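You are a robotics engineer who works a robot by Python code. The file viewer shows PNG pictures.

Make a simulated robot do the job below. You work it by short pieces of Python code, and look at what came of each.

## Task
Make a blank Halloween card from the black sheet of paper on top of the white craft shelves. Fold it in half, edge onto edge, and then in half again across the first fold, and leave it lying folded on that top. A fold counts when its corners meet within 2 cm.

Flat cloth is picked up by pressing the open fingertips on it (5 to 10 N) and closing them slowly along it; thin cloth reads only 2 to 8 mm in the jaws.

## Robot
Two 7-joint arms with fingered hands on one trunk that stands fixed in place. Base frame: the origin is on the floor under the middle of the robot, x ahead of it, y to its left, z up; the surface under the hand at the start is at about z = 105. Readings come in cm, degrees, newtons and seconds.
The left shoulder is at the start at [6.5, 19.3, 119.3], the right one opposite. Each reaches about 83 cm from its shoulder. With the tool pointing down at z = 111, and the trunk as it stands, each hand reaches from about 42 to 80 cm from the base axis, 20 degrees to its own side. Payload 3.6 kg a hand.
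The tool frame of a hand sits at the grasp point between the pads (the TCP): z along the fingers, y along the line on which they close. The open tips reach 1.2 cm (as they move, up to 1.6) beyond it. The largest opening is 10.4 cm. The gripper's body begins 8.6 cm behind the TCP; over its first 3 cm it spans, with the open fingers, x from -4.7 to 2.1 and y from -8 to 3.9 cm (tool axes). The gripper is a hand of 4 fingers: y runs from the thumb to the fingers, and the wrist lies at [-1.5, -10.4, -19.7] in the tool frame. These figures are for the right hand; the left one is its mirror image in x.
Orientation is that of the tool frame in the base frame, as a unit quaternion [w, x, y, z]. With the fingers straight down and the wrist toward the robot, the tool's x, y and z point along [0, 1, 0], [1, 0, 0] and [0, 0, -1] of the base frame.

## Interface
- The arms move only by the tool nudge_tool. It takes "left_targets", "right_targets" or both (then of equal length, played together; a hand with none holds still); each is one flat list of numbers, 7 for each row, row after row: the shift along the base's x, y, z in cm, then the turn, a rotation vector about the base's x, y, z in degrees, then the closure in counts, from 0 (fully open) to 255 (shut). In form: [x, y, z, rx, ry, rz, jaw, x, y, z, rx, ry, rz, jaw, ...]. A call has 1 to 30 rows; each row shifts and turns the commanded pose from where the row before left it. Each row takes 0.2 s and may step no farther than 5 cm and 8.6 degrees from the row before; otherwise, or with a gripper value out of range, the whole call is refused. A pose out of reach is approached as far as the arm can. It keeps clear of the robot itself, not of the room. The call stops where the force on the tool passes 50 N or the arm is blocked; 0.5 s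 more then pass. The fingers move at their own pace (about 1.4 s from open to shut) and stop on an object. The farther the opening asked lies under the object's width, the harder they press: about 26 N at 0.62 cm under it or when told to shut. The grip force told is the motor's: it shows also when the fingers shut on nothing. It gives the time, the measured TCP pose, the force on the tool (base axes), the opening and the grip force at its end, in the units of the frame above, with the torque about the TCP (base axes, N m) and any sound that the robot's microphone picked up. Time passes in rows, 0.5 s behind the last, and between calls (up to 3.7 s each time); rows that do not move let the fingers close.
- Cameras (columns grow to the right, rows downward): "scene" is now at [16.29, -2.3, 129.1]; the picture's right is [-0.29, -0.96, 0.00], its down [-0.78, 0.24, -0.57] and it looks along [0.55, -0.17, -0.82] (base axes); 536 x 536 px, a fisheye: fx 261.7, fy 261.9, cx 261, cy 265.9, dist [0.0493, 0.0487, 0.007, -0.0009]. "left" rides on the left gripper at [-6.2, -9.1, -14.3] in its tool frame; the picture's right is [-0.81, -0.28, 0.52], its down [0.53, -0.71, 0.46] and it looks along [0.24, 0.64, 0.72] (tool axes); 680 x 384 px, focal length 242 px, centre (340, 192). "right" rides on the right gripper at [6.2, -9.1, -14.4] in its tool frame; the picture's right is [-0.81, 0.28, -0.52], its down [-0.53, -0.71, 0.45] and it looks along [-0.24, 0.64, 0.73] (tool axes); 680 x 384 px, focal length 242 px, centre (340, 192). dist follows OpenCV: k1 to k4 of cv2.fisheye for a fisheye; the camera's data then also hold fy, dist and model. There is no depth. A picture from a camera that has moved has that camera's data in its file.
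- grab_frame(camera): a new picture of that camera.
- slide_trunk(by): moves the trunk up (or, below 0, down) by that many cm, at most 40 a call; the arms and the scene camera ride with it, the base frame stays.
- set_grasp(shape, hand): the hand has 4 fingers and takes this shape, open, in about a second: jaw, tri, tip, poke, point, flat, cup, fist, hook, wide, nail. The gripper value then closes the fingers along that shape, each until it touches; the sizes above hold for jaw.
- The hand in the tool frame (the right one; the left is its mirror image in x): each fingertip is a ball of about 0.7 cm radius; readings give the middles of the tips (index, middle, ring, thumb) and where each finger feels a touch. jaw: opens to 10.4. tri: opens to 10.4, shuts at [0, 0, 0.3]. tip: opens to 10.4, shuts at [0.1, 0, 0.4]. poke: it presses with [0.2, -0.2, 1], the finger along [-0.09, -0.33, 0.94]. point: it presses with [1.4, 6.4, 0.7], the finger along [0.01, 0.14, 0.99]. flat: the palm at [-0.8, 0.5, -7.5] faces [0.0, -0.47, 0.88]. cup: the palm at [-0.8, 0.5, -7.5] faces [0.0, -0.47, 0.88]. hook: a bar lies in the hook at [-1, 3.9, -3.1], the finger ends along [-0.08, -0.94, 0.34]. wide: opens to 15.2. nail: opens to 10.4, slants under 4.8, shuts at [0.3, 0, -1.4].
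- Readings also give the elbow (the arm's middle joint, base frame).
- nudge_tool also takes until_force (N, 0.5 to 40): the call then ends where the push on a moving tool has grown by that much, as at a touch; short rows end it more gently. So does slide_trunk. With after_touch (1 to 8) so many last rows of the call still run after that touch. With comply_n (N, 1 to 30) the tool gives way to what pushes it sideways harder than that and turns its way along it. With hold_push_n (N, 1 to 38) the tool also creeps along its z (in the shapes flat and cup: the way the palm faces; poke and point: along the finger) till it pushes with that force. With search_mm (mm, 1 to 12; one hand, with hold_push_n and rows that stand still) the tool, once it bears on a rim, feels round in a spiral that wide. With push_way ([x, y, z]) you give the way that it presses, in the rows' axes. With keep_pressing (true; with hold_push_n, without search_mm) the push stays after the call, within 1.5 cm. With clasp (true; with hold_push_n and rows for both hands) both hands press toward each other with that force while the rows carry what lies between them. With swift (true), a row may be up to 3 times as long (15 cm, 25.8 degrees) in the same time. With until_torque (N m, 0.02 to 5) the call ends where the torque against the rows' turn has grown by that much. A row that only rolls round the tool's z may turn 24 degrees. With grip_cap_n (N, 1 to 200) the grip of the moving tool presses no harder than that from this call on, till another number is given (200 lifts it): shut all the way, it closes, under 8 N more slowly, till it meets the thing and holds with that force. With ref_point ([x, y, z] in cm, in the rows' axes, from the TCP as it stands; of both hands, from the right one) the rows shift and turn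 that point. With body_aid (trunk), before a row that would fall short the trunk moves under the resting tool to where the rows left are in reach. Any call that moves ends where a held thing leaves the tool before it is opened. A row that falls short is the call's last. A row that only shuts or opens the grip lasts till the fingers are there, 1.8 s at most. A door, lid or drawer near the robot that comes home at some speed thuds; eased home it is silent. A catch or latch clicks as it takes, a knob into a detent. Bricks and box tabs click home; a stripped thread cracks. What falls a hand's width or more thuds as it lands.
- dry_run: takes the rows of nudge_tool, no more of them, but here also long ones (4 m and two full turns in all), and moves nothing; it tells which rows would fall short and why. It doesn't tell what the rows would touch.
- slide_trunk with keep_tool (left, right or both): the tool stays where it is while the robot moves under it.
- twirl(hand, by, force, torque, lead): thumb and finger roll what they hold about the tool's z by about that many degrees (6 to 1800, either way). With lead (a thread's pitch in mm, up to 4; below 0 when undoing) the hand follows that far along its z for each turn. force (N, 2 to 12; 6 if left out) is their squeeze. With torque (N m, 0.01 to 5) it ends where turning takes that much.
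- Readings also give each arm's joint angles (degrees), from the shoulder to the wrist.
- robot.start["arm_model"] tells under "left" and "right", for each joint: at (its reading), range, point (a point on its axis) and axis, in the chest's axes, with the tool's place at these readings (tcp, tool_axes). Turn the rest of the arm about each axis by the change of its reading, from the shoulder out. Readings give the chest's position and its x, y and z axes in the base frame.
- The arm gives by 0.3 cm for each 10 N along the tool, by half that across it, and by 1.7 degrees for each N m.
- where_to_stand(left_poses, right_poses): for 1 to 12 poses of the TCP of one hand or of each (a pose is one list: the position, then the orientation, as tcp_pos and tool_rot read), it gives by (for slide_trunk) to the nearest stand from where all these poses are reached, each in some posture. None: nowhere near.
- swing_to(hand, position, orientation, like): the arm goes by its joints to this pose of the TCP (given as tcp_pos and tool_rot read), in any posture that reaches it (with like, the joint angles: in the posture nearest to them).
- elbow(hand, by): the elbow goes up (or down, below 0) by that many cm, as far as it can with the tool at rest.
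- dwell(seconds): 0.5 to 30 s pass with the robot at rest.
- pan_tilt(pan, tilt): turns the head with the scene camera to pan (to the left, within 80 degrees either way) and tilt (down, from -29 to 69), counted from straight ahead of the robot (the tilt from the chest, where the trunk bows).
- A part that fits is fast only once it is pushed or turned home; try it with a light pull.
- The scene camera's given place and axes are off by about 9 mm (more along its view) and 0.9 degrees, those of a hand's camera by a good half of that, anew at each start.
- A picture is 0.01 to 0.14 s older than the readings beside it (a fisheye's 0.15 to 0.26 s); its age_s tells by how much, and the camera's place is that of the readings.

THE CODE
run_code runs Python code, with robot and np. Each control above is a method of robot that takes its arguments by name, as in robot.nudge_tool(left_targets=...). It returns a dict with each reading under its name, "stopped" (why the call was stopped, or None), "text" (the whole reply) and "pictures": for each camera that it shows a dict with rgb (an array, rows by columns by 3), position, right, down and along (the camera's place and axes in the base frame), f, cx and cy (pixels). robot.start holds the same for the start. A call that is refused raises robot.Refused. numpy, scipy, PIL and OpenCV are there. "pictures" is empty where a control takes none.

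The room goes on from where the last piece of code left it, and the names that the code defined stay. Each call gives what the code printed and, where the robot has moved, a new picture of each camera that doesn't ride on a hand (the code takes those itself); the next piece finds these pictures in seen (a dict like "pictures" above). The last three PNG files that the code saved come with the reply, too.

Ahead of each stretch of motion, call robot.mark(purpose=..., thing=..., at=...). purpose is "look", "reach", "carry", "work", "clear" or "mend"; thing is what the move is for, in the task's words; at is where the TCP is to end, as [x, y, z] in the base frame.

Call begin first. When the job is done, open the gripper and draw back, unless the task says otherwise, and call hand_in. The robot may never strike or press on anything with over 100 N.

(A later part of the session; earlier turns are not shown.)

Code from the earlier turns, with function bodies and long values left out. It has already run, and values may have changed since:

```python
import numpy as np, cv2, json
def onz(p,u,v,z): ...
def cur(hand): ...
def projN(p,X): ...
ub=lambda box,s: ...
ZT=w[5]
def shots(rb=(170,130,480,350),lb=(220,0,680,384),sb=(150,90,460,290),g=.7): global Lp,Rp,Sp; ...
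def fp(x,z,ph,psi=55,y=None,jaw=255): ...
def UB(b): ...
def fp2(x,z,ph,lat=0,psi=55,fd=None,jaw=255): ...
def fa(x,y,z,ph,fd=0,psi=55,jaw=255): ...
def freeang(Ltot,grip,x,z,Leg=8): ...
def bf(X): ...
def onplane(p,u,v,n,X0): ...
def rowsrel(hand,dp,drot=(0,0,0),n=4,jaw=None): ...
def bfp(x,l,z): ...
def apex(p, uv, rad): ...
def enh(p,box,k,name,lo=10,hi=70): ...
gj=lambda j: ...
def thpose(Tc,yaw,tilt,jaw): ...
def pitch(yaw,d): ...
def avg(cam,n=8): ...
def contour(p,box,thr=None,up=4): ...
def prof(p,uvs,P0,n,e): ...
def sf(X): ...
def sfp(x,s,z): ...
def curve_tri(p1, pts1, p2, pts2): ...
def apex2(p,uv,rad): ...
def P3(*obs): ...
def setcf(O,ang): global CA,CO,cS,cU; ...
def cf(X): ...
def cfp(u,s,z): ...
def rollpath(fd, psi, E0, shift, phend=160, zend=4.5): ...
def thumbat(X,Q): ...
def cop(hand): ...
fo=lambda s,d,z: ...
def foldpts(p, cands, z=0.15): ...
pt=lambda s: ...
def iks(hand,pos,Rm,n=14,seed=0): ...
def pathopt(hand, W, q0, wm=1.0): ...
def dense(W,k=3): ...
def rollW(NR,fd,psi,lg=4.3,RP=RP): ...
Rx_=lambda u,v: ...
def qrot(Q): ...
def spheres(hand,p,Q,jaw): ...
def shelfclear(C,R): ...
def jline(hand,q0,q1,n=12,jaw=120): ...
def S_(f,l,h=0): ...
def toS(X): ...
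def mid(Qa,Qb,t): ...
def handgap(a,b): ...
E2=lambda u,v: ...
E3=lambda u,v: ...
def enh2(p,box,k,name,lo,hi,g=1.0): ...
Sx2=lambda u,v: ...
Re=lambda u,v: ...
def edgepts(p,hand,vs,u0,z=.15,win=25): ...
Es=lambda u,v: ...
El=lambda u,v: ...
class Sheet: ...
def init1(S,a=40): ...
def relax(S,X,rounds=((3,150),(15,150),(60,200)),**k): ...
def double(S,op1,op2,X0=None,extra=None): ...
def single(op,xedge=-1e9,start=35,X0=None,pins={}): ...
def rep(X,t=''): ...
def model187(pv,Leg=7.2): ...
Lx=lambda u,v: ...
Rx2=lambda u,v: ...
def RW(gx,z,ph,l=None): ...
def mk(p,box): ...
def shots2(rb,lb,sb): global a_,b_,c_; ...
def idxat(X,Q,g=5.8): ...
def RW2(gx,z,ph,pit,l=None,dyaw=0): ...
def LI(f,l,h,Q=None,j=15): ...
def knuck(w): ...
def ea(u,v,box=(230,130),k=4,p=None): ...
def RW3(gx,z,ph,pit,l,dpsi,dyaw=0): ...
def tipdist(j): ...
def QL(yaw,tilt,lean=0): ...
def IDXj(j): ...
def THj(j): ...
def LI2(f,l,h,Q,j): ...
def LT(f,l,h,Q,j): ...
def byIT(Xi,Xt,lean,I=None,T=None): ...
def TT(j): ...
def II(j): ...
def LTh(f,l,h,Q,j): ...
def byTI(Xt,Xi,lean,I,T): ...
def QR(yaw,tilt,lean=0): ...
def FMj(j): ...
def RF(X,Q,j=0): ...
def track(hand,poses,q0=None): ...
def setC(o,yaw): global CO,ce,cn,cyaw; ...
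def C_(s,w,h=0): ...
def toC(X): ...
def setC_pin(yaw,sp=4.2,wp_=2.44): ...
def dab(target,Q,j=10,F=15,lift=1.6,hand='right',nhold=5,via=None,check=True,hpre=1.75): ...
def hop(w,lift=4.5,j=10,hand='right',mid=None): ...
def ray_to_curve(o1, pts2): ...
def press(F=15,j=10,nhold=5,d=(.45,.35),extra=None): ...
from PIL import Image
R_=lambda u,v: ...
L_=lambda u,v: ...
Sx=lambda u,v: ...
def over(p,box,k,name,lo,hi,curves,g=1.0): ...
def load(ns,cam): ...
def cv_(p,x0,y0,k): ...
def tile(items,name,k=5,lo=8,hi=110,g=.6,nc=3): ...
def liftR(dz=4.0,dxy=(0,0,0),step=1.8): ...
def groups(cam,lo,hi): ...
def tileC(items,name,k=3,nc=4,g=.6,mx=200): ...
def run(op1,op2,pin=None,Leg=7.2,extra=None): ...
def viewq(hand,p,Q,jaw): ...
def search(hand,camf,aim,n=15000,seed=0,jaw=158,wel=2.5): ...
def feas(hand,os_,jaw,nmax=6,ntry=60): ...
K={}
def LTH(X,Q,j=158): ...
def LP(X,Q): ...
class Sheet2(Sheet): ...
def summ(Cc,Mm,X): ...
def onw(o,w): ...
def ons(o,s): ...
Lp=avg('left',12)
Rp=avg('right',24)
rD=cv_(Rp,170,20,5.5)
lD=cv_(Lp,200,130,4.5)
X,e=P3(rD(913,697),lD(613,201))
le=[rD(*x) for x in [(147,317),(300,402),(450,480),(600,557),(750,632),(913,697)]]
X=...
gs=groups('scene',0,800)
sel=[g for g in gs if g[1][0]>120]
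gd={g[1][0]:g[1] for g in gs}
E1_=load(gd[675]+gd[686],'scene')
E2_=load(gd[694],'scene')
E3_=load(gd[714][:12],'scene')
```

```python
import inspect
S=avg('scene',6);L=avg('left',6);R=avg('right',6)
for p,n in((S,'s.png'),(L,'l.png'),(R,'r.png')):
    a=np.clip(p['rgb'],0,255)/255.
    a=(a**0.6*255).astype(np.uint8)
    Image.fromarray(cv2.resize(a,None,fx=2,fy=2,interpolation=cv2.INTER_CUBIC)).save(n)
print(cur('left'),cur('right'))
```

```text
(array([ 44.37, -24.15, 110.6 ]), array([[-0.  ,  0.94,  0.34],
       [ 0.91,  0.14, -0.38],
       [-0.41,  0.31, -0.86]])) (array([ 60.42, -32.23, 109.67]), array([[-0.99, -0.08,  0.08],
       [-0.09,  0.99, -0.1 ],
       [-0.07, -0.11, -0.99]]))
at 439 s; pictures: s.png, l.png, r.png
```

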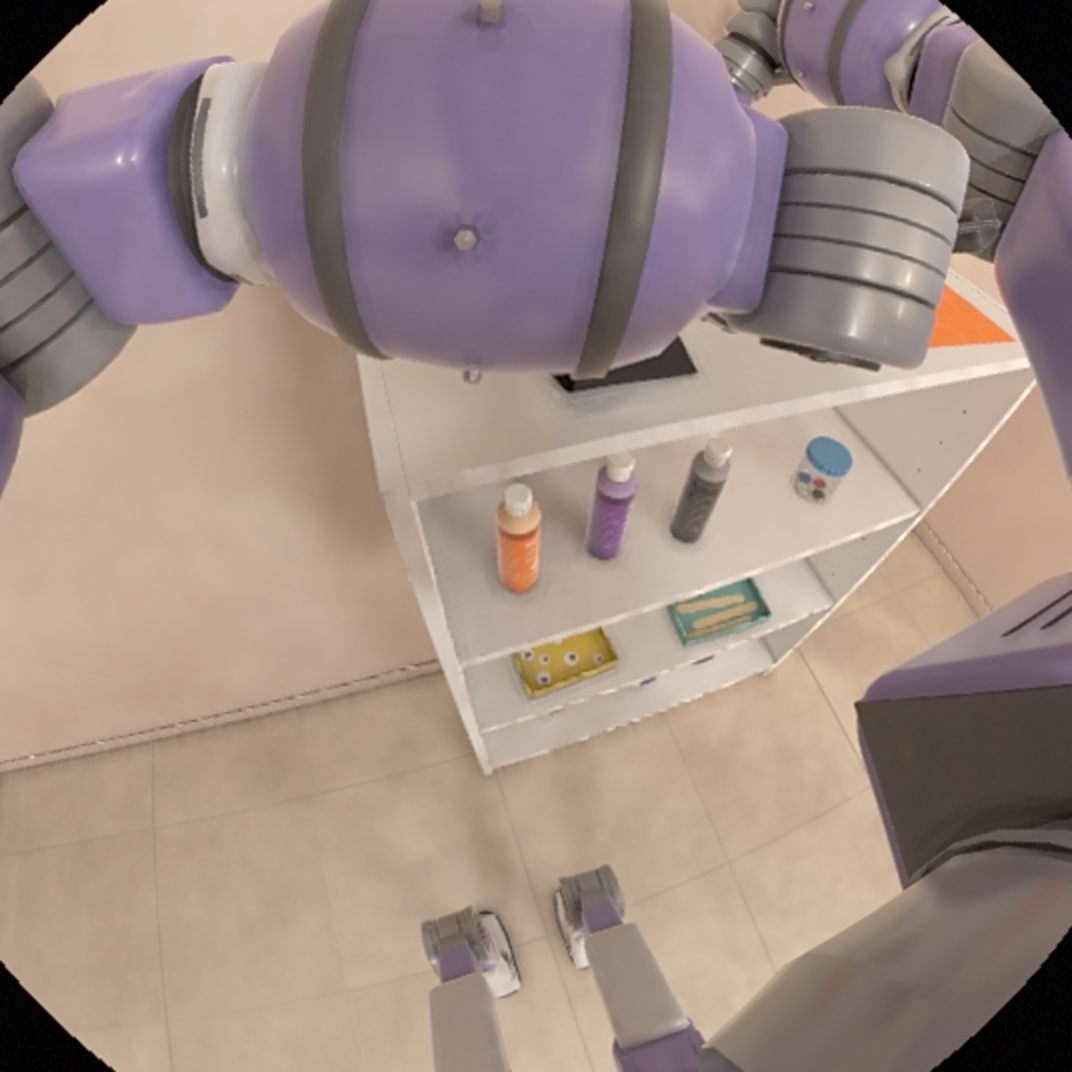

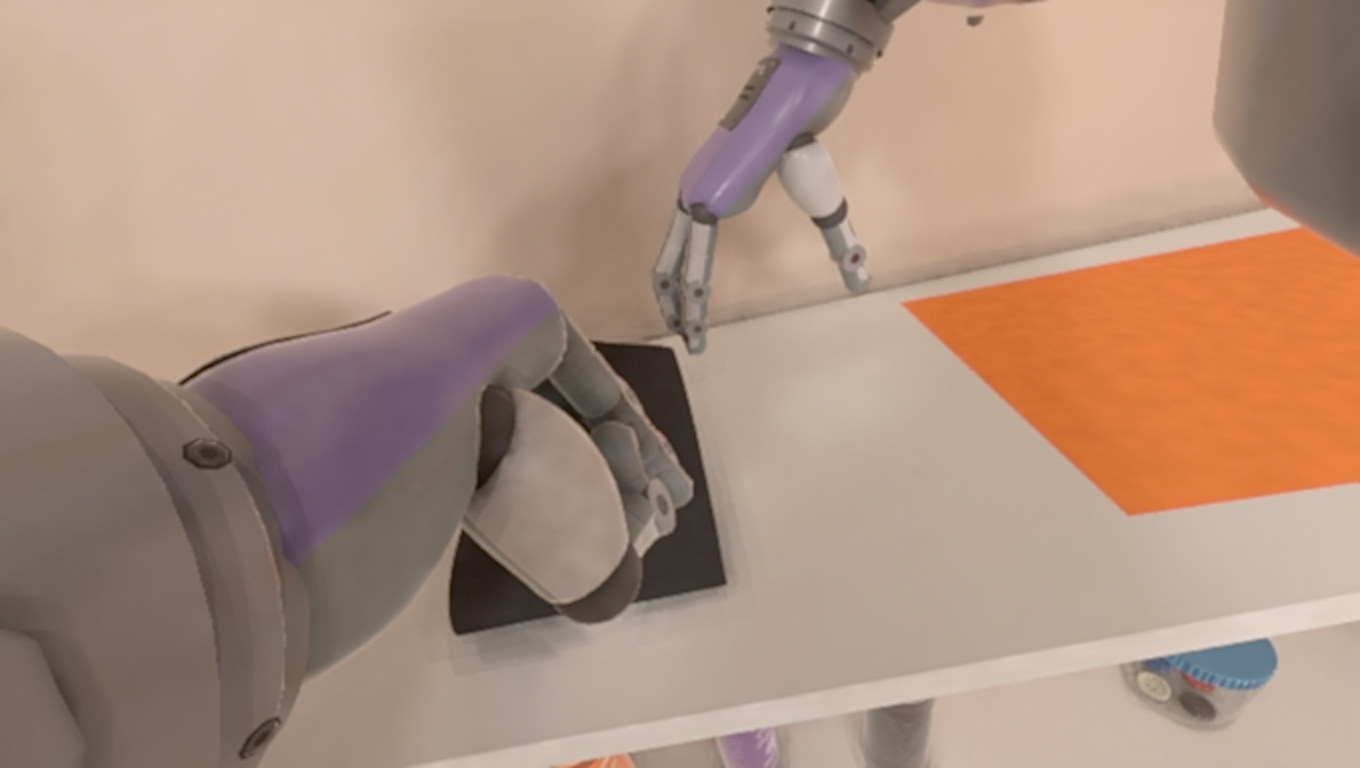

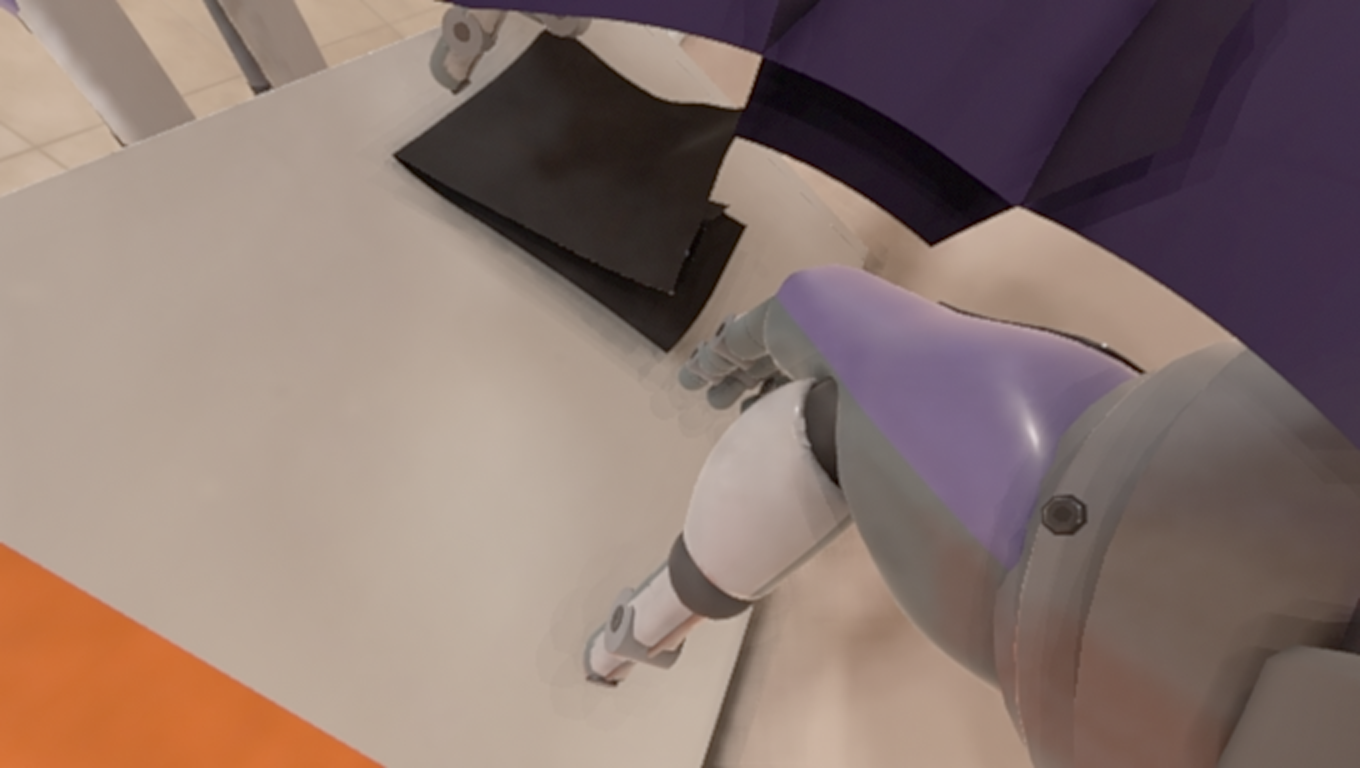

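```python
import os,glob
S=avg('scene',10);L=avg('left',12);R=avg('right',12)
enh2(R,(185,5,385,185),6,'a.png',5,110,.6)
enh2(L,(210,155,380,330),6,'b.png',5,110,.6)
# orange sheet scale
for uv in [(903/2,303/2),(1129/2,515/2)]:
    print(onz(L,uv[0],uv[1],ZT))
print(len(glob.glob('pics/*')), sorted(glob.glob('pics/*'))[-8:])
```

```text
[ 66.29 -43.79 104.77]
[ 43.42 -42.35 104.77]
2948 ['pics/994_right.json', 'pics/994_right.png', 'pics/995_left.json', 'pics/995_left.png', 'pics/996_scene.json', 'pics/996_scene.png', 'pics/997_scene.json', 'pics/997_scene.png']
at 439 s; pictures: a.png, b.png
```

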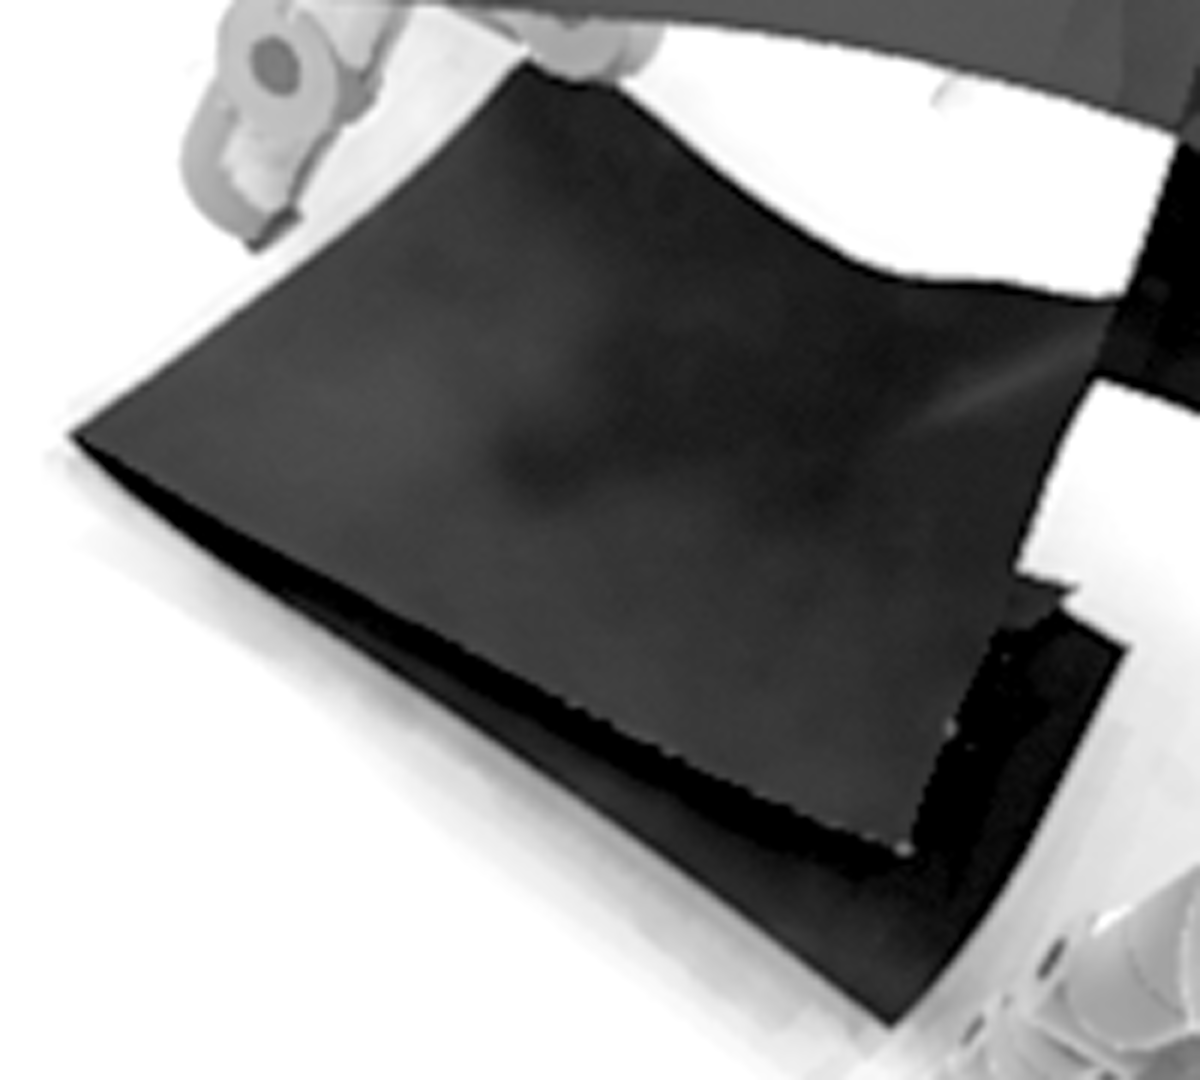

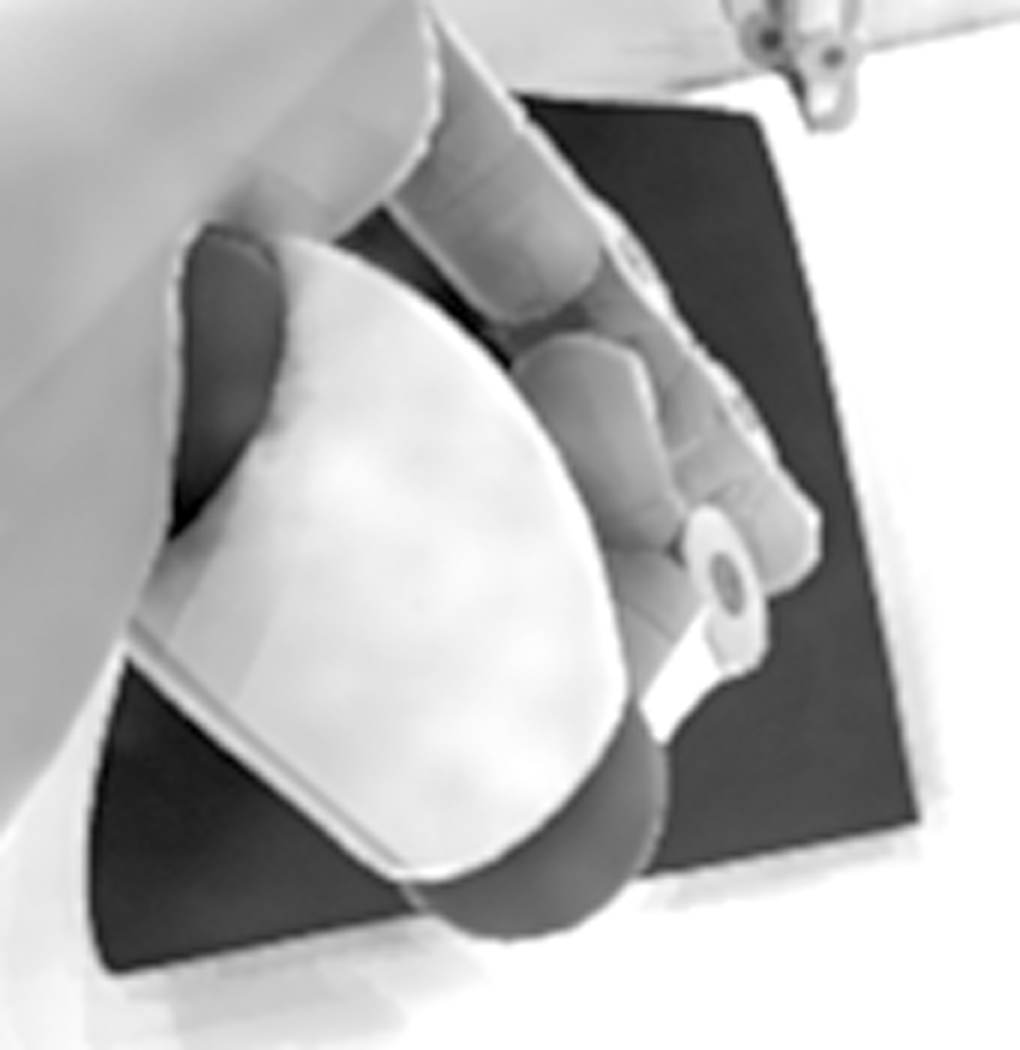

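```python
r_=cv_(R,185,5,6); l_=cv_(L,210,155,6)
A=P3(r_(68,435),l_(920,822)); B=P3(r_(908,850),l_(760,116)); NL=P3(r_(524,56),l_(108,976))
print(A,B,NL, np.linalg.norm(A[0]-B[0]), np.linalg.norm(A[0]-NL[0]))
for z in (0,.5,1,1.5): 
    X=onz(*r_(892,1030),ZT+z); print(z,X,np.linalg.norm(X-A[0]))
print(L['position'],R['position'])
```

```text
(array([ 43.54, -25.47, 105.28]), [0.01, 0.01]) (array([ 56.26, -25.07, 110.16]), [0.06, 0.06]) (array([ 42.75, -14.27, 107.  ]), [0.46, 0.46]) 13.634029337925858 11.356453896232248
0 [ 58.76 -23.46 104.77] 15.362799371733773
0.5 [ 58.63 -23.86 105.27] 15.18254800201607
1 [ 58.51 -24.27 105.77] 15.028865901476609
1.5 [ 58.39 -24.68 106.27] 14.902575075780554
[ 30.52 -26.03 123.22] [ 53.75 -39.88 124.93]
at 439 s; pictures: none, as the robot has not moved
```

```python
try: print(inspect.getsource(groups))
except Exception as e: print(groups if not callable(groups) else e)
import re,json
idx=sorted([(int(re.match(r'pics/(\d+)_',f).group(1)),f.split('_')[1][:-5]) for f in glob.glob('pics/*.json')])
print(idx[-1], json.load(open(f'pics/{idx[-1][0]}_{idx[-1][1]}.json')))
G={}
for n,c in idx:
    j=json.load(open(f'pics/{n}_{c}.json')); key=tuple(np.round(j.get('position',[0,0,0]),1))
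    G.setdefault(c,[])
    if G[c] and np.linalg.norm(np.array(G[c][-1][0])-key)<.25 and n-G[c][-1][1][-1]<=3: G[c][-1][1].append(n)
    else: G[c].append((key,[n]))
for c in G: print(c,len(G[c]))
print([ (g[1][0],len(g[1])) for g in G['right']])
```

```text
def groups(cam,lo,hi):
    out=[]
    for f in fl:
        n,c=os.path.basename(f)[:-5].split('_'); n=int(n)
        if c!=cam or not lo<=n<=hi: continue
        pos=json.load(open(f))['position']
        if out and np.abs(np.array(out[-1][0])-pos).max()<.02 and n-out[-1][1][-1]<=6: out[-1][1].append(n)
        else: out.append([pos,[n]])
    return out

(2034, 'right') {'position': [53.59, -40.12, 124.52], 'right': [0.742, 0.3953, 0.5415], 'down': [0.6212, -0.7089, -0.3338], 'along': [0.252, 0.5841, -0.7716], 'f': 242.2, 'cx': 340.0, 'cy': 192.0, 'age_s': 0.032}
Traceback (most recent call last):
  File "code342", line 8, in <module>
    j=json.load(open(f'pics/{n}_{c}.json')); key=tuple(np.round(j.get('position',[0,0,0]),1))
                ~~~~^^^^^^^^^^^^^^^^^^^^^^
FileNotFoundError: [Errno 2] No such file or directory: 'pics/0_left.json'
at 439 s; pictures: none, as the robot has not moved
```

```python
fl=sorted(glob.glob('pics/*.json'),key=lambda f:int(os.path.basename(f).split('_')[0]))
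G={}
for f in fl:
    ns,c=os.path.basename(f)[:-5].split('_'); n=int(ns)
    j=json.load(open(f)); key=np.array(j.get('position',[0,0,0]))
    G.setdefault(c,[])
    if G[c] and np.linalg.norm(G[c][-1][0]-key)<.05 and n-G[c][-1][1][-1]<=2: G[c][-1][1].append(n); G[c][-1][2].append(ns)
    else: G[c].append((key,[n],[ns]))
for c in G: print(c,len(G[c]),[(g[2][0],len(g[1])) for g in G[c]])
```

```text
left 148 [('000', 1), ('003', 1), ('187', 1), ('193', 1), ('268', 1), ('275', 1), ('280', 1), ('287', 1), ('295', 1), ('301', 1), ('311', 1), ('318', 1), ('324', 1), ('331', 1), ('336', 1), ('341', 1), ('348', 1), ('355', 1), ('361', 1), ('366', 1), ('371', 1), ('375', 1), ('382', 1), ('388', 1), ('395', 1), ('399', 1), ('404', 1), ('415', 8), ('434', 1), ('439', 1), ('445', 1), ('452', 1), ('459', 1), ('465', 1), ('472', 1), ('479', 1), ('485', 1), ('492', 1), ('496', 1), ('503', 1), ('519', 1), ('526', 1), ('531', 1), ('546', 6), ('562', 1), ('568', 1), ('575', 1), ('581', 1), ('587', 1), ('592', 1), ('601', 1), ('617', 1), ('634', 1), ('641', 1), ('647', 1), ('651', 1), ('656', 1), ('660', 1), ('668', 1), ('674', 1), ('693', 1), ('705', 1), ('708', 6), ('723', 1), ('738', 8), ('757', 1), ('776', 1), ('818', 1), ('823', 1), ('829', 1), ('834', 1), ('850', 1), ('865', 8), ('877', 1), ('882', 1), ('885', 4), ('891', 1), ('896', 1), ('911', 8), ('923', 1), ('930', 1), ('936', 1), ('945', 1), ('969', 1), ('972', 8), ('995', 1), ('1002', 1), ('1006', 1), ('1009', 1), ('1023', 1), ('1034', 8), ('1061', 1), ('1072', 8), ('1095', 1), ('1106', 8), ('1130', 1), ('1141', 8), ('1161', 1), ('1167', 1), ('1178', 8), ('1198', 1), ('1209', 8), ('1228', 1), ('1239', 8), ('1258', 1), ('1263', 1), ('1270', 1), ('1281', 8), ('1300', 1), ('1311', 8), ('1330', 1), ('1341', 8), ('1372', 1), ('1387',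 1), ('1398', 8), ('1417', 1), ('1429', 1), ('1452', 1), ('1459', 1), ('1465', 1), ('1472', 1), ('1478', 1), ('1493', 1), ('1500', 1), ('1509', 1), ('1520', 8), ('1539', 1), ('1545', 1), ('1564', 16), ('1599', 1), ('1609', 1), ('1615', 1), ('1634', 16), ('1671', 1), ('1676', 1), ('1697', 16), ('1742', 8), ('1764', 4), ('1780', 6), ('1800', 6), ('1816', 8), ('1836', 6), ('1855', 6), ('1870', 12), ('1908', 12), ('1946', 12), ('1989', 6), ('2011', 12)]
scene 181 [('000', 3), ('041', 1), ('054', 1), ('091', 1), ('128', 1), ('165', 1), ('168', 1), ('181', 1), ('185', 1), ('188', 2), ('194', 2), ('205', 2), ('217', 1), ('242', 1), ('249', 1), ('254', 1), ('264', 1), ('269', 2), ('276', 2), ('281', 3), ('288', 2), ('292', 1), ('296', 2), ('302', 2), ('307', 1), ('312', 3), ('319', 2), ('325', 3), ('332', 2), ('337', 2), ('342', 2), ('349', 3), ('356', 2), ('362', 2), ('367', 2), ('372', 2), ('376', 1), ('383', 2), ('389', 2), ('393', 1), ('396', 1), ('400', 2), ('405', 2), ('423', 8), ('435', 2), ('440', 2), ('446', 2), ('453', 2), ('460', 2), ('466', 2), ('473', 2), ('480', 2), ('486', 2), ('493', 2), ('497', 1), ('499', 1), ('504', 2), ('520', 2), ('527', 2), ('532', 14), ('563', 2), ('569', 2), ('576', 2), ('582', 2), ('588', 2), ('593', 2), ('597', 2), ('602', 2), ('618', 2), ('635', 2), ('642', 2), ('648', 1), ('652', 2), ('657', 2), ('661', 1), ('664', 1), ('669', 2), ('675', 2), ('686', 1), ('689', 1), ('694', 2), ('698', 1), ('702', 1), ('706', 2), ('714', 6), ('724', 14), ('758', 10), ('777', 25), ('815', 1), ('819', 2), ('824', 2), ('830', 2), ('835', 2), ('840', 1), ('844', 1), ('851', 14), ('878', 2), ('883', 2), ('892', 2), ('897', 14), ('924', 3), ('931', 2), ('937', 3), ('946', 2), ('964', 2), ('970', 2), ('980', 10), ('992', 1), ('996', 2), ('1003', 2), ('1007',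 1), ('1010', 1), ('1019', 1), ('1024', 2), ('1042', 8), ('1057', 1), ('1062', 2), ('1080', 8), ('1090', 2), ('1096', 2), ('1114', 8), ('1126', 1), ('1131', 2), ('1149', 9), ('1162', 2), ('1168', 2), ('1186', 9), ('1199', 2), ('1217', 8), ('1229', 2), ('1247', 8), ('1259', 2), ('1264', 3), ('1271', 2), ('1289', 8), ('1301', 2), ('1319', 8), ('1331', 2), ('1349', 8), ('1361', 1), ('1366', 1), ('1373', 2), ('1384', 1), ('1388', 2), ('1406', 8), ('1418', 2), ('1423', 2), ('1430', 2), ('1440', 8), ('1453', 2), ('1460', 2), ('1466', 2), ('1473', 2), ('1479', 2), ('1494', 2), ('1501', 3), ('1510', 10), ('1540', 2), ('1546', 18), ('1600', 2), ('1604', 1), ('1610', 2), ('1616', 18), ('1672', 2), ('1677', 2), ('1681', 16), ('1729', 1), ('1732', 1), ('1750', 1), ('1754', 1), ('1757', 1), ('1760', 4), ('1776', 2), ('1794', 2), ('1814', 1), ('1832', 1), ('1850', 2), ('1869', 1), ('1944', 1), ('1982', 7), ('2001', 10)]
right 154 [('000', 1), ('004', 1), ('184', 2), ('192', 1), ('267', 1), ('274', 1), ('279', 1), ('286', 1), ('290', 1), ('294', 1), ('300', 1), ('310', 1), ('317', 1), ('323', 1), ('330', 1), ('335', 1), ('340', 1), ('347', 1), ('354', 1), ('360', 1), ('365', 1), ('370', 1), ('374', 1), ('381', 1), ('387', 1), ('392', 2), ('398', 1), ('403', 1), ('407', 8), ('433', 1), ('438', 1), ('444', 1), ('451', 1), ('458', 1), ('464', 1), ('471', 1), ('478', 1), ('484', 1), ('491', 1), ('498', 1), ('502', 1), ('506', 8), ('518', 1), ('525', 1), ('530', 1), ('552', 6), ('561', 1), ('567', 1), ('574', 1), ('580', 1), ('586', 1), ('591', 1), ('596', 1), ('600', 1), ('604', 10), ('616', 1), ('620', 10), ('633', 1), ('640', 1), ('646', 1), ('650', 1), ('655', 1), ('659', 1), ('667', 1), ('673', 1), ('692', 1), ('704', 1), ('722', 1), ('746', 8), ('756', 1), ('760', 1), ('769', 7), ('802',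 12), ('817', 1), ('822', 1), ('828', 1), ('833', 1), ('849', 1), ('876', 1), ('881', 1), ('890', 1), ('895', 1), ('922', 1), ('929', 1), ('935', 1), ('944', 1), ('968', 1), ('994', 1), ('1001', 1), ('1005', 1), ('1008', 1), ('1022', 1), ('1026', 8), ('1060', 1), ('1064', 8), ('1088', 1), ('1094', 1), ('1098', 8), ('1129', 1), ('1133', 8), ('1160', 1), ('1166', 1), ('1170', 8), ('1197', 1), ('1201', 8), ('1227', 1), ('1231', 8), ('1257', 1), ('1262', 1), ('1269', 1), ('1273', 8), ('1299', 1), ('1303', 8), ('1329', 1), ('1333', 8), ('1371', 1), ('1375', 8), ('1386', 1), ('1390', 8), ('1416', 1), ('1428', 1), ('1432', 8), ('1451', 1), ('1458', 1), ('1464', 1), ('1471', 1), ('1477', 1), ('1481', 8), ('1492', 1), ('1499', 1), ('1508', 1), ('1528', 8), ('1538', 1), ('1544', 1), ('1580', 16), ('1598', 1), ('1608', 1), ('1614', 1), ('1650', 16), ('1670', 1), ('1675', 1), ('1713', 16), ('1734', 8), ('1768', 8), ('1786', 8), ('1806', 8), ('1824', 8), ('1842', 8), ('1861', 8), ('1882', 24), ('1920', 24), ('1958', 24), ('1995', 6), ('2023', 12)]
at 439 s; pictures: none, as the robot has not moved
```

```python
def ld(g,cam): return load(g[2],cam)
GS={c:{g[1][0]:g for g in G[c]} for c in G}
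sel=[777,819,835,851,897,946,970,996,1024,1080,1114,1149,1186,1217,1247,1289,1319,1349,1406,1440]
items=[]
for n in sel:
    p=ld(GS['scene'][n],'scene'); u,v=projN(p,np.array([50,-20,ZT+2])).astype(int); u=np.clip(u,80,456); v=np.clip(v,65,470)
    items.append((n,p,(u-80,v-65,u+80,v+65)))
tileC(items,'a.png',k=2,nc=5)
sel=[882,885,911,945,972,1002,1034,1072,1106,1141,1178,1209,1239,1281,1311,1341,1398,1429,1472,1520]
items=[(n,ld(GS['left'][n],'left'),(140,0,560,384)) for n in sel]
tileC(items,'b.png',k=1,nc=5)
sel=[881,895,922,944,968,1001,1026,1064,1098,1133,1170,1201,1231,1273,1303,1333,1390,1432,1481,1528]
items=[(n,ld(GS['right'][n],'right'),(100,0,520,384)) for n in sel]
tileC(items,'c.png',k=1,nc=5)
```

```text
at 439 s; pictures: a.png
```

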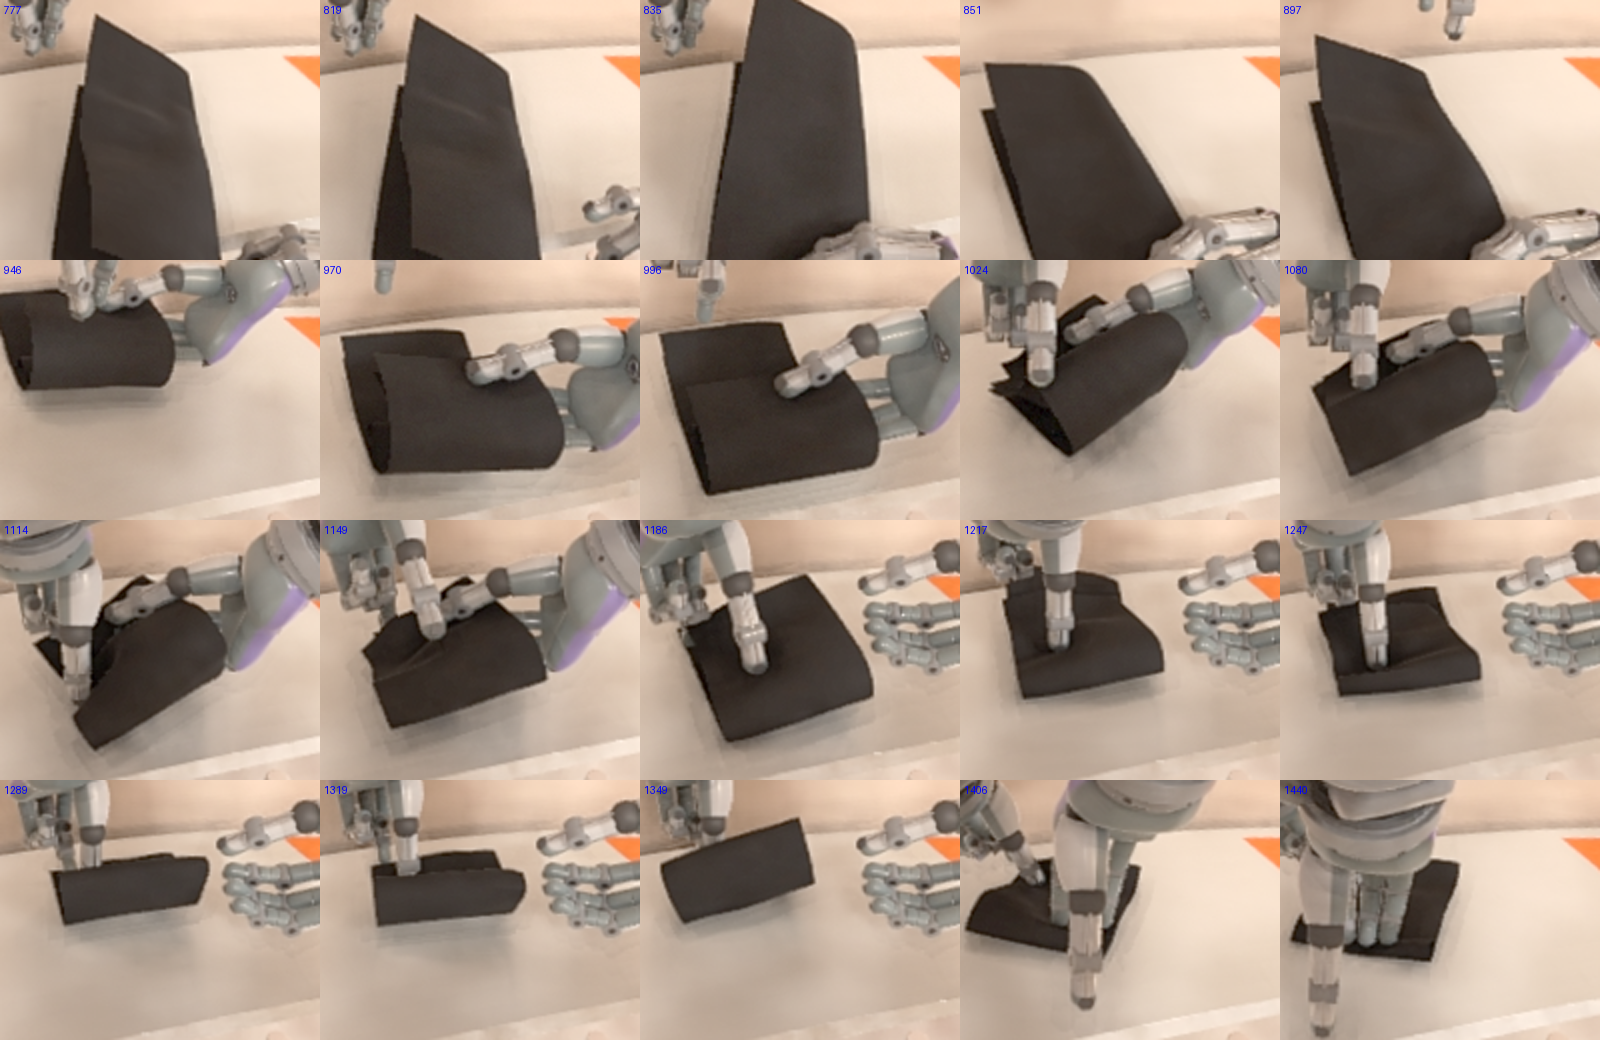

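```python
sel=[1406,1430,1440,1453,1460,1466,1473,1479,1494,1510,1546,1616]
items=[]
for n in sel:
    p=ld(GS['scene'][n],'scene'); u,v=projN(p,np.array([47,-20,ZT+1])).astype(int); u=np.clip(u,80,456); v=np.clip(v,65,470)
    items.append((n,p,(u-55,v-40,u+55,v+40)))
tileC(items,'a.png',k=4,nc=3,mx=120)
print(sorted(GS['left']),sorted(GS['right']))
```

```text
[0, 3, 187, 193, 268, 275, 280, 287, 295, 301, 311, 318, 324, 331, 336, 341, 348, 355, 361, 366, 371, 375, 382, 388, 395, 399, 404, 415, 434, 439, 445, 452, 459, 465, 472, 479, 485, 492, 496, 503, 519, 526, 531, 546, 562, 568, 575, 581, 587, 592, 601, 617, 634, 641, 647, 651, 656, 660, 668, 674, 693, 705, 708, 723, 738, 757, 776, 818, 823, 829, 834, 850, 865, 877, 882, 885, 891, 896, 911, 923, 930, 936, 945, 969, 972, 995, 1002, 1006, 1009, 1023, 1034, 1061, 1072, 1095, 1106, 1130, 1141, 1161, 1167, 1178, 1198, 1209, 1228, 1239, 1258, 1263, 1270, 1281, 1300, 1311, 1330, 1341, 1372, 1387, 1398, 1417, 1429, 1452, 1459, 1465, 1472, 1478, 1493, 1500, 1509, 1520, 1539, 1545, 1564, 1599, 1609, 1615, 1634, 1671, 1676, 1697, 1742, 1764, 1780, 1800, 1816, 1836, 1855, 1870, 1908, 1946, 1989, 2011] [0, 4, 184, 192, 267, 274, 279, 286, 290, 294, 300, 310, 317, 323, 330, 335, 340, 347, 354, 360, 365, 370, 374, 381, 387, 392, 398, 403, 407, 433, 438, 444, 451, 458, 464, 471, 478, 484, 491, 498, 502, 506, 518, 525, 530, 552, 561, 567, 574, 580, 586, 591, 596, 600, 604, 616, 620, 633, 640, 646, 650, 655, 659, 667, 673, 692, 704, 722, 746, 756, 760, 769, 802, 817, 822, 828, 833, 849, 876, 881, 890, 895, 922, 929, 935, 944, 968, 994, 1001, 1005, 1008, 1022, 1026, 1060, 1064, 1088, 1094, 1098, 1129, 1133, 1160, 1166, 1170, 1197, 1201, 1227, 1231, 1257, 1262, 1269, 1273, 1299, 1303, 1329, 1333, 1371, 1375, 1386, 1390, 1416, 1428, 1432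, 1451, 1458, 1464, 1471, 1477, 1481, 1492, 1499, 1508, 1528, 1538, 1544, 1580, 1598, 1608, 1614, 1650, 1670, 1675, 1713, 1734, 1768, 1786, 1806, 1824, 1842, 1861, 1882, 1920, 1958, 1995, 2023]
at 439 s; pictures: a.png
```

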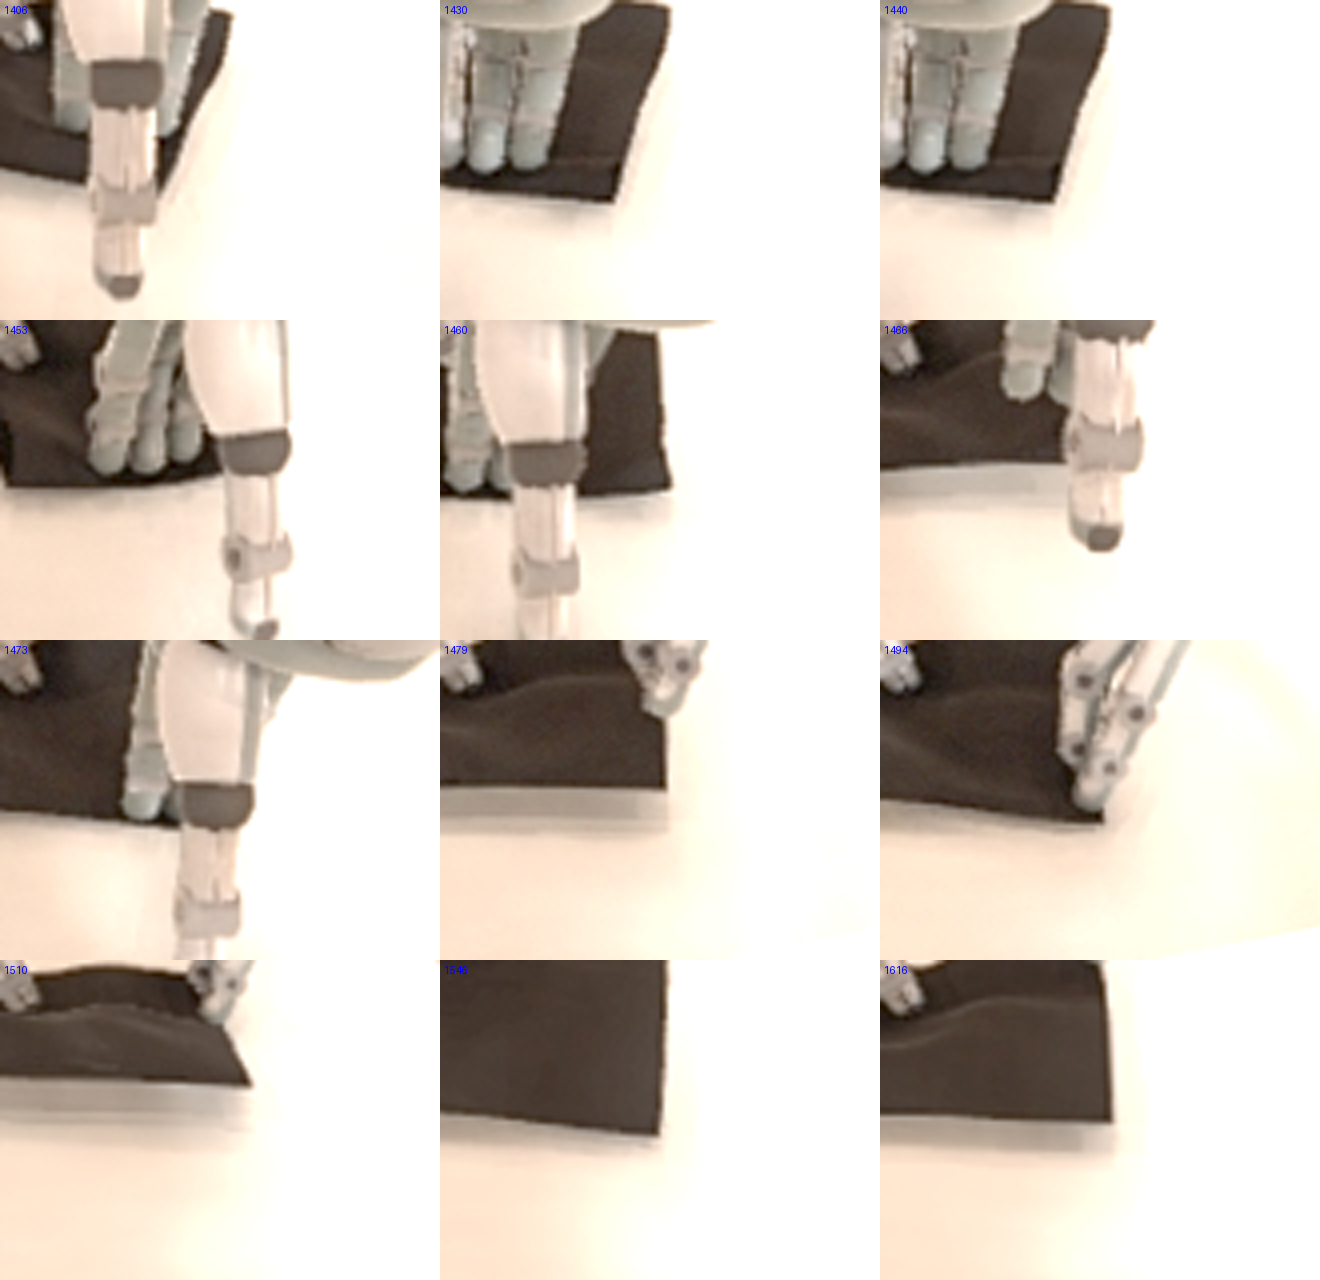

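```python
sel=[1398,1429,1452,1459,1465,1472,1478,1493,1500,1520,1564,1634]
items=[]
for n in sel:
    p=ld(GS['left'][n],'left'); uv=projN(p,np.array([49,-20,ZT+1])); u,v=np.nan_to_num(uv,nan=300).astype(int); u=np.clip(u,130,550); v=np.clip(v,95,289)
    items.append((n,p,(u-130,v-95,u+130,v+95)))
tileC(items,'x1.png',k=2,nc=3,mx=120)
```

```text
at 439 s; pictures: x1.png
```

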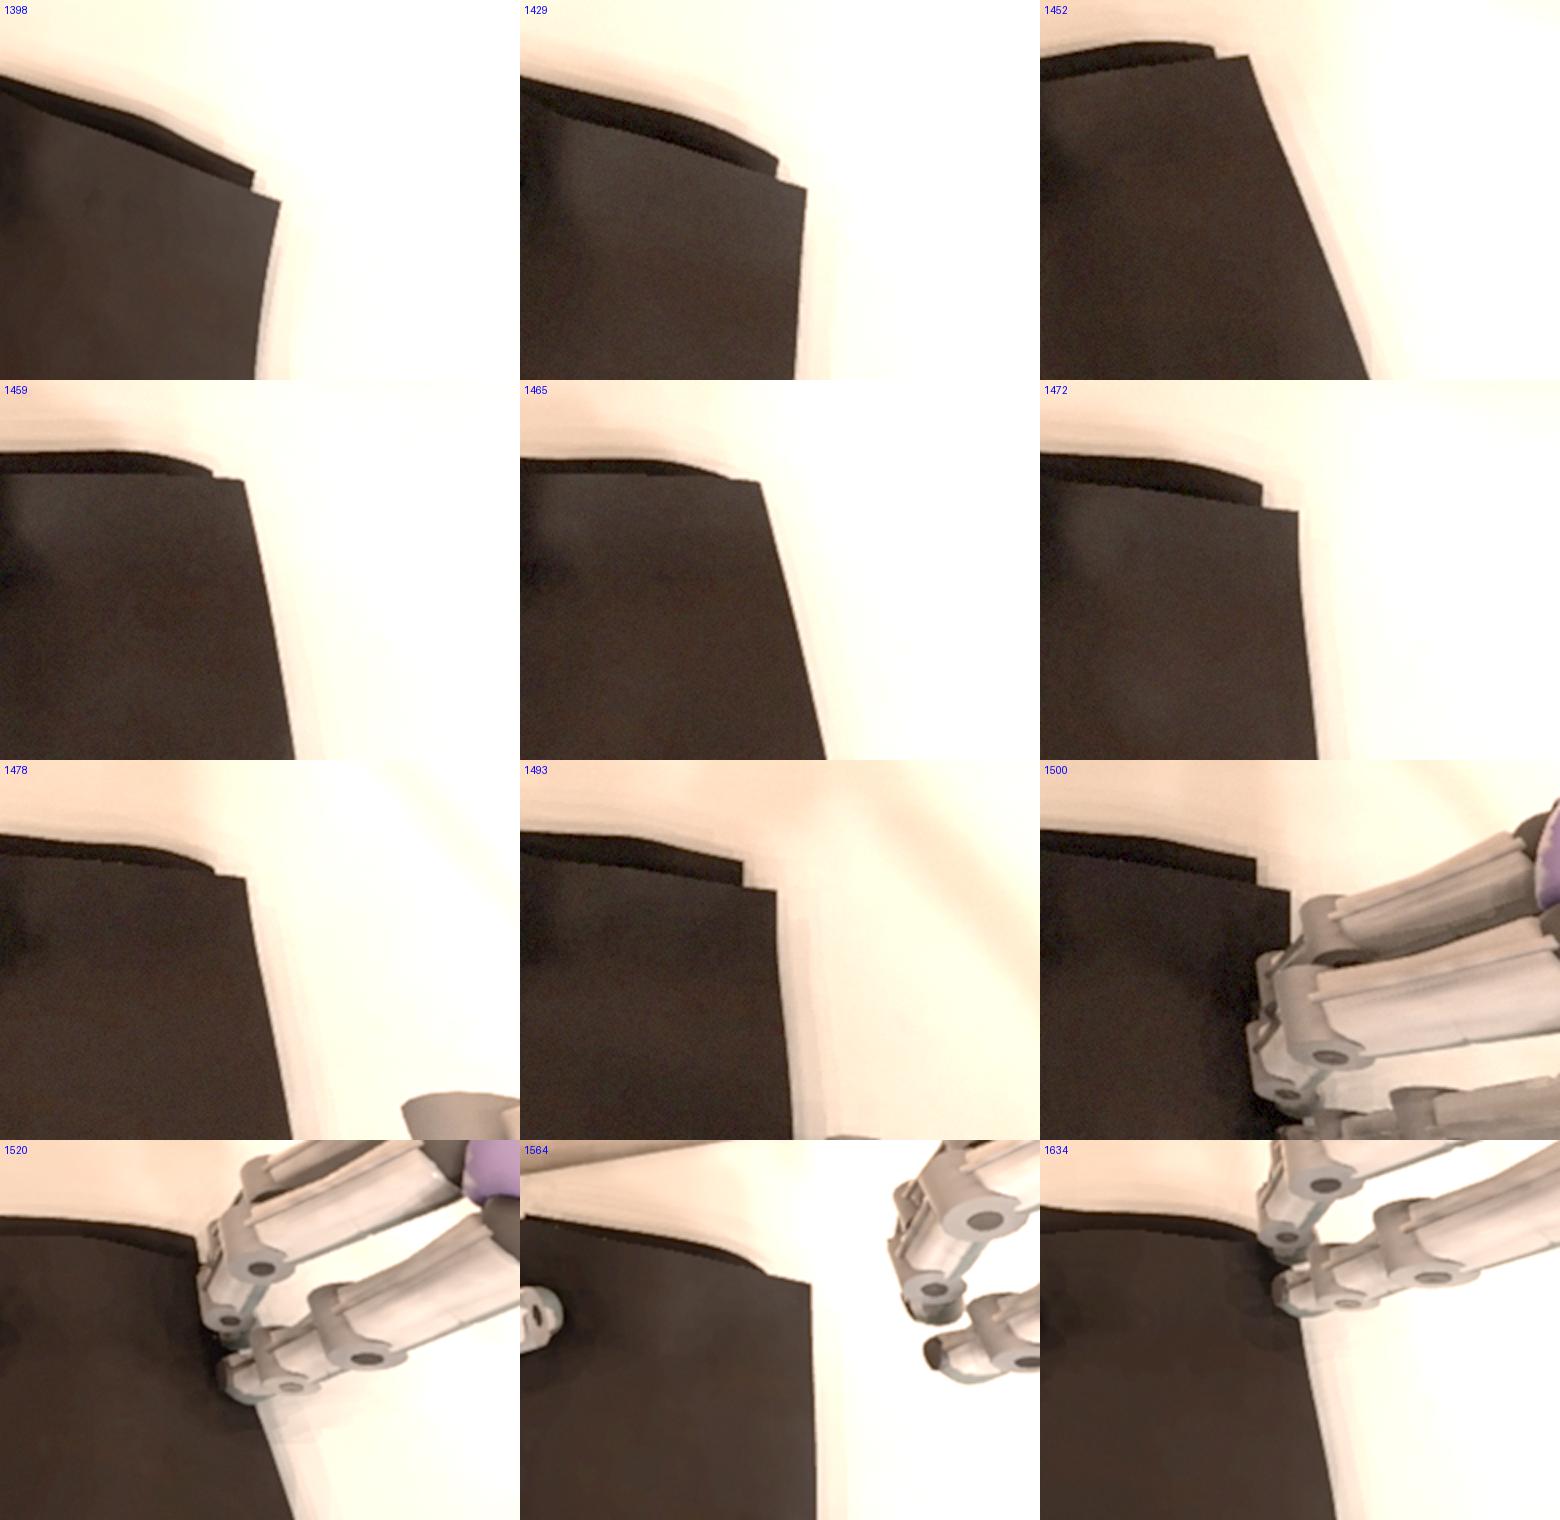

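```python
sel=[1466,1479,1510,1546,1616,1681,1760,2001]
ims=[]
for n in sel:
    p=ld(GS['scene'][n],'scene'); u,v=projN(p,np.array([45,-15,ZT+1])).astype(int)
    ims.append((p,(u-28,v-32,u+28,v+20)))
tile(ims,'a.png',k=7,lo=15,hi=110,g=.7,nc=4)
p=ld(GS['scene'][1546],'scene'); u,v=projN(p,np.array([50,-20,ZT+2])).astype(int)
enh2(p,(u-70,v-65,u+70,v+65),7,'x1.png',15,140,.7)
p=ld(GS['scene'][1681],'scene'); 
enh2(p,(u-70,v-65,u+70,v+65),7,'x2.png',15,140,.7)
```

```text
at 439 s; pictures: a.png, x1.png, x2.png
```

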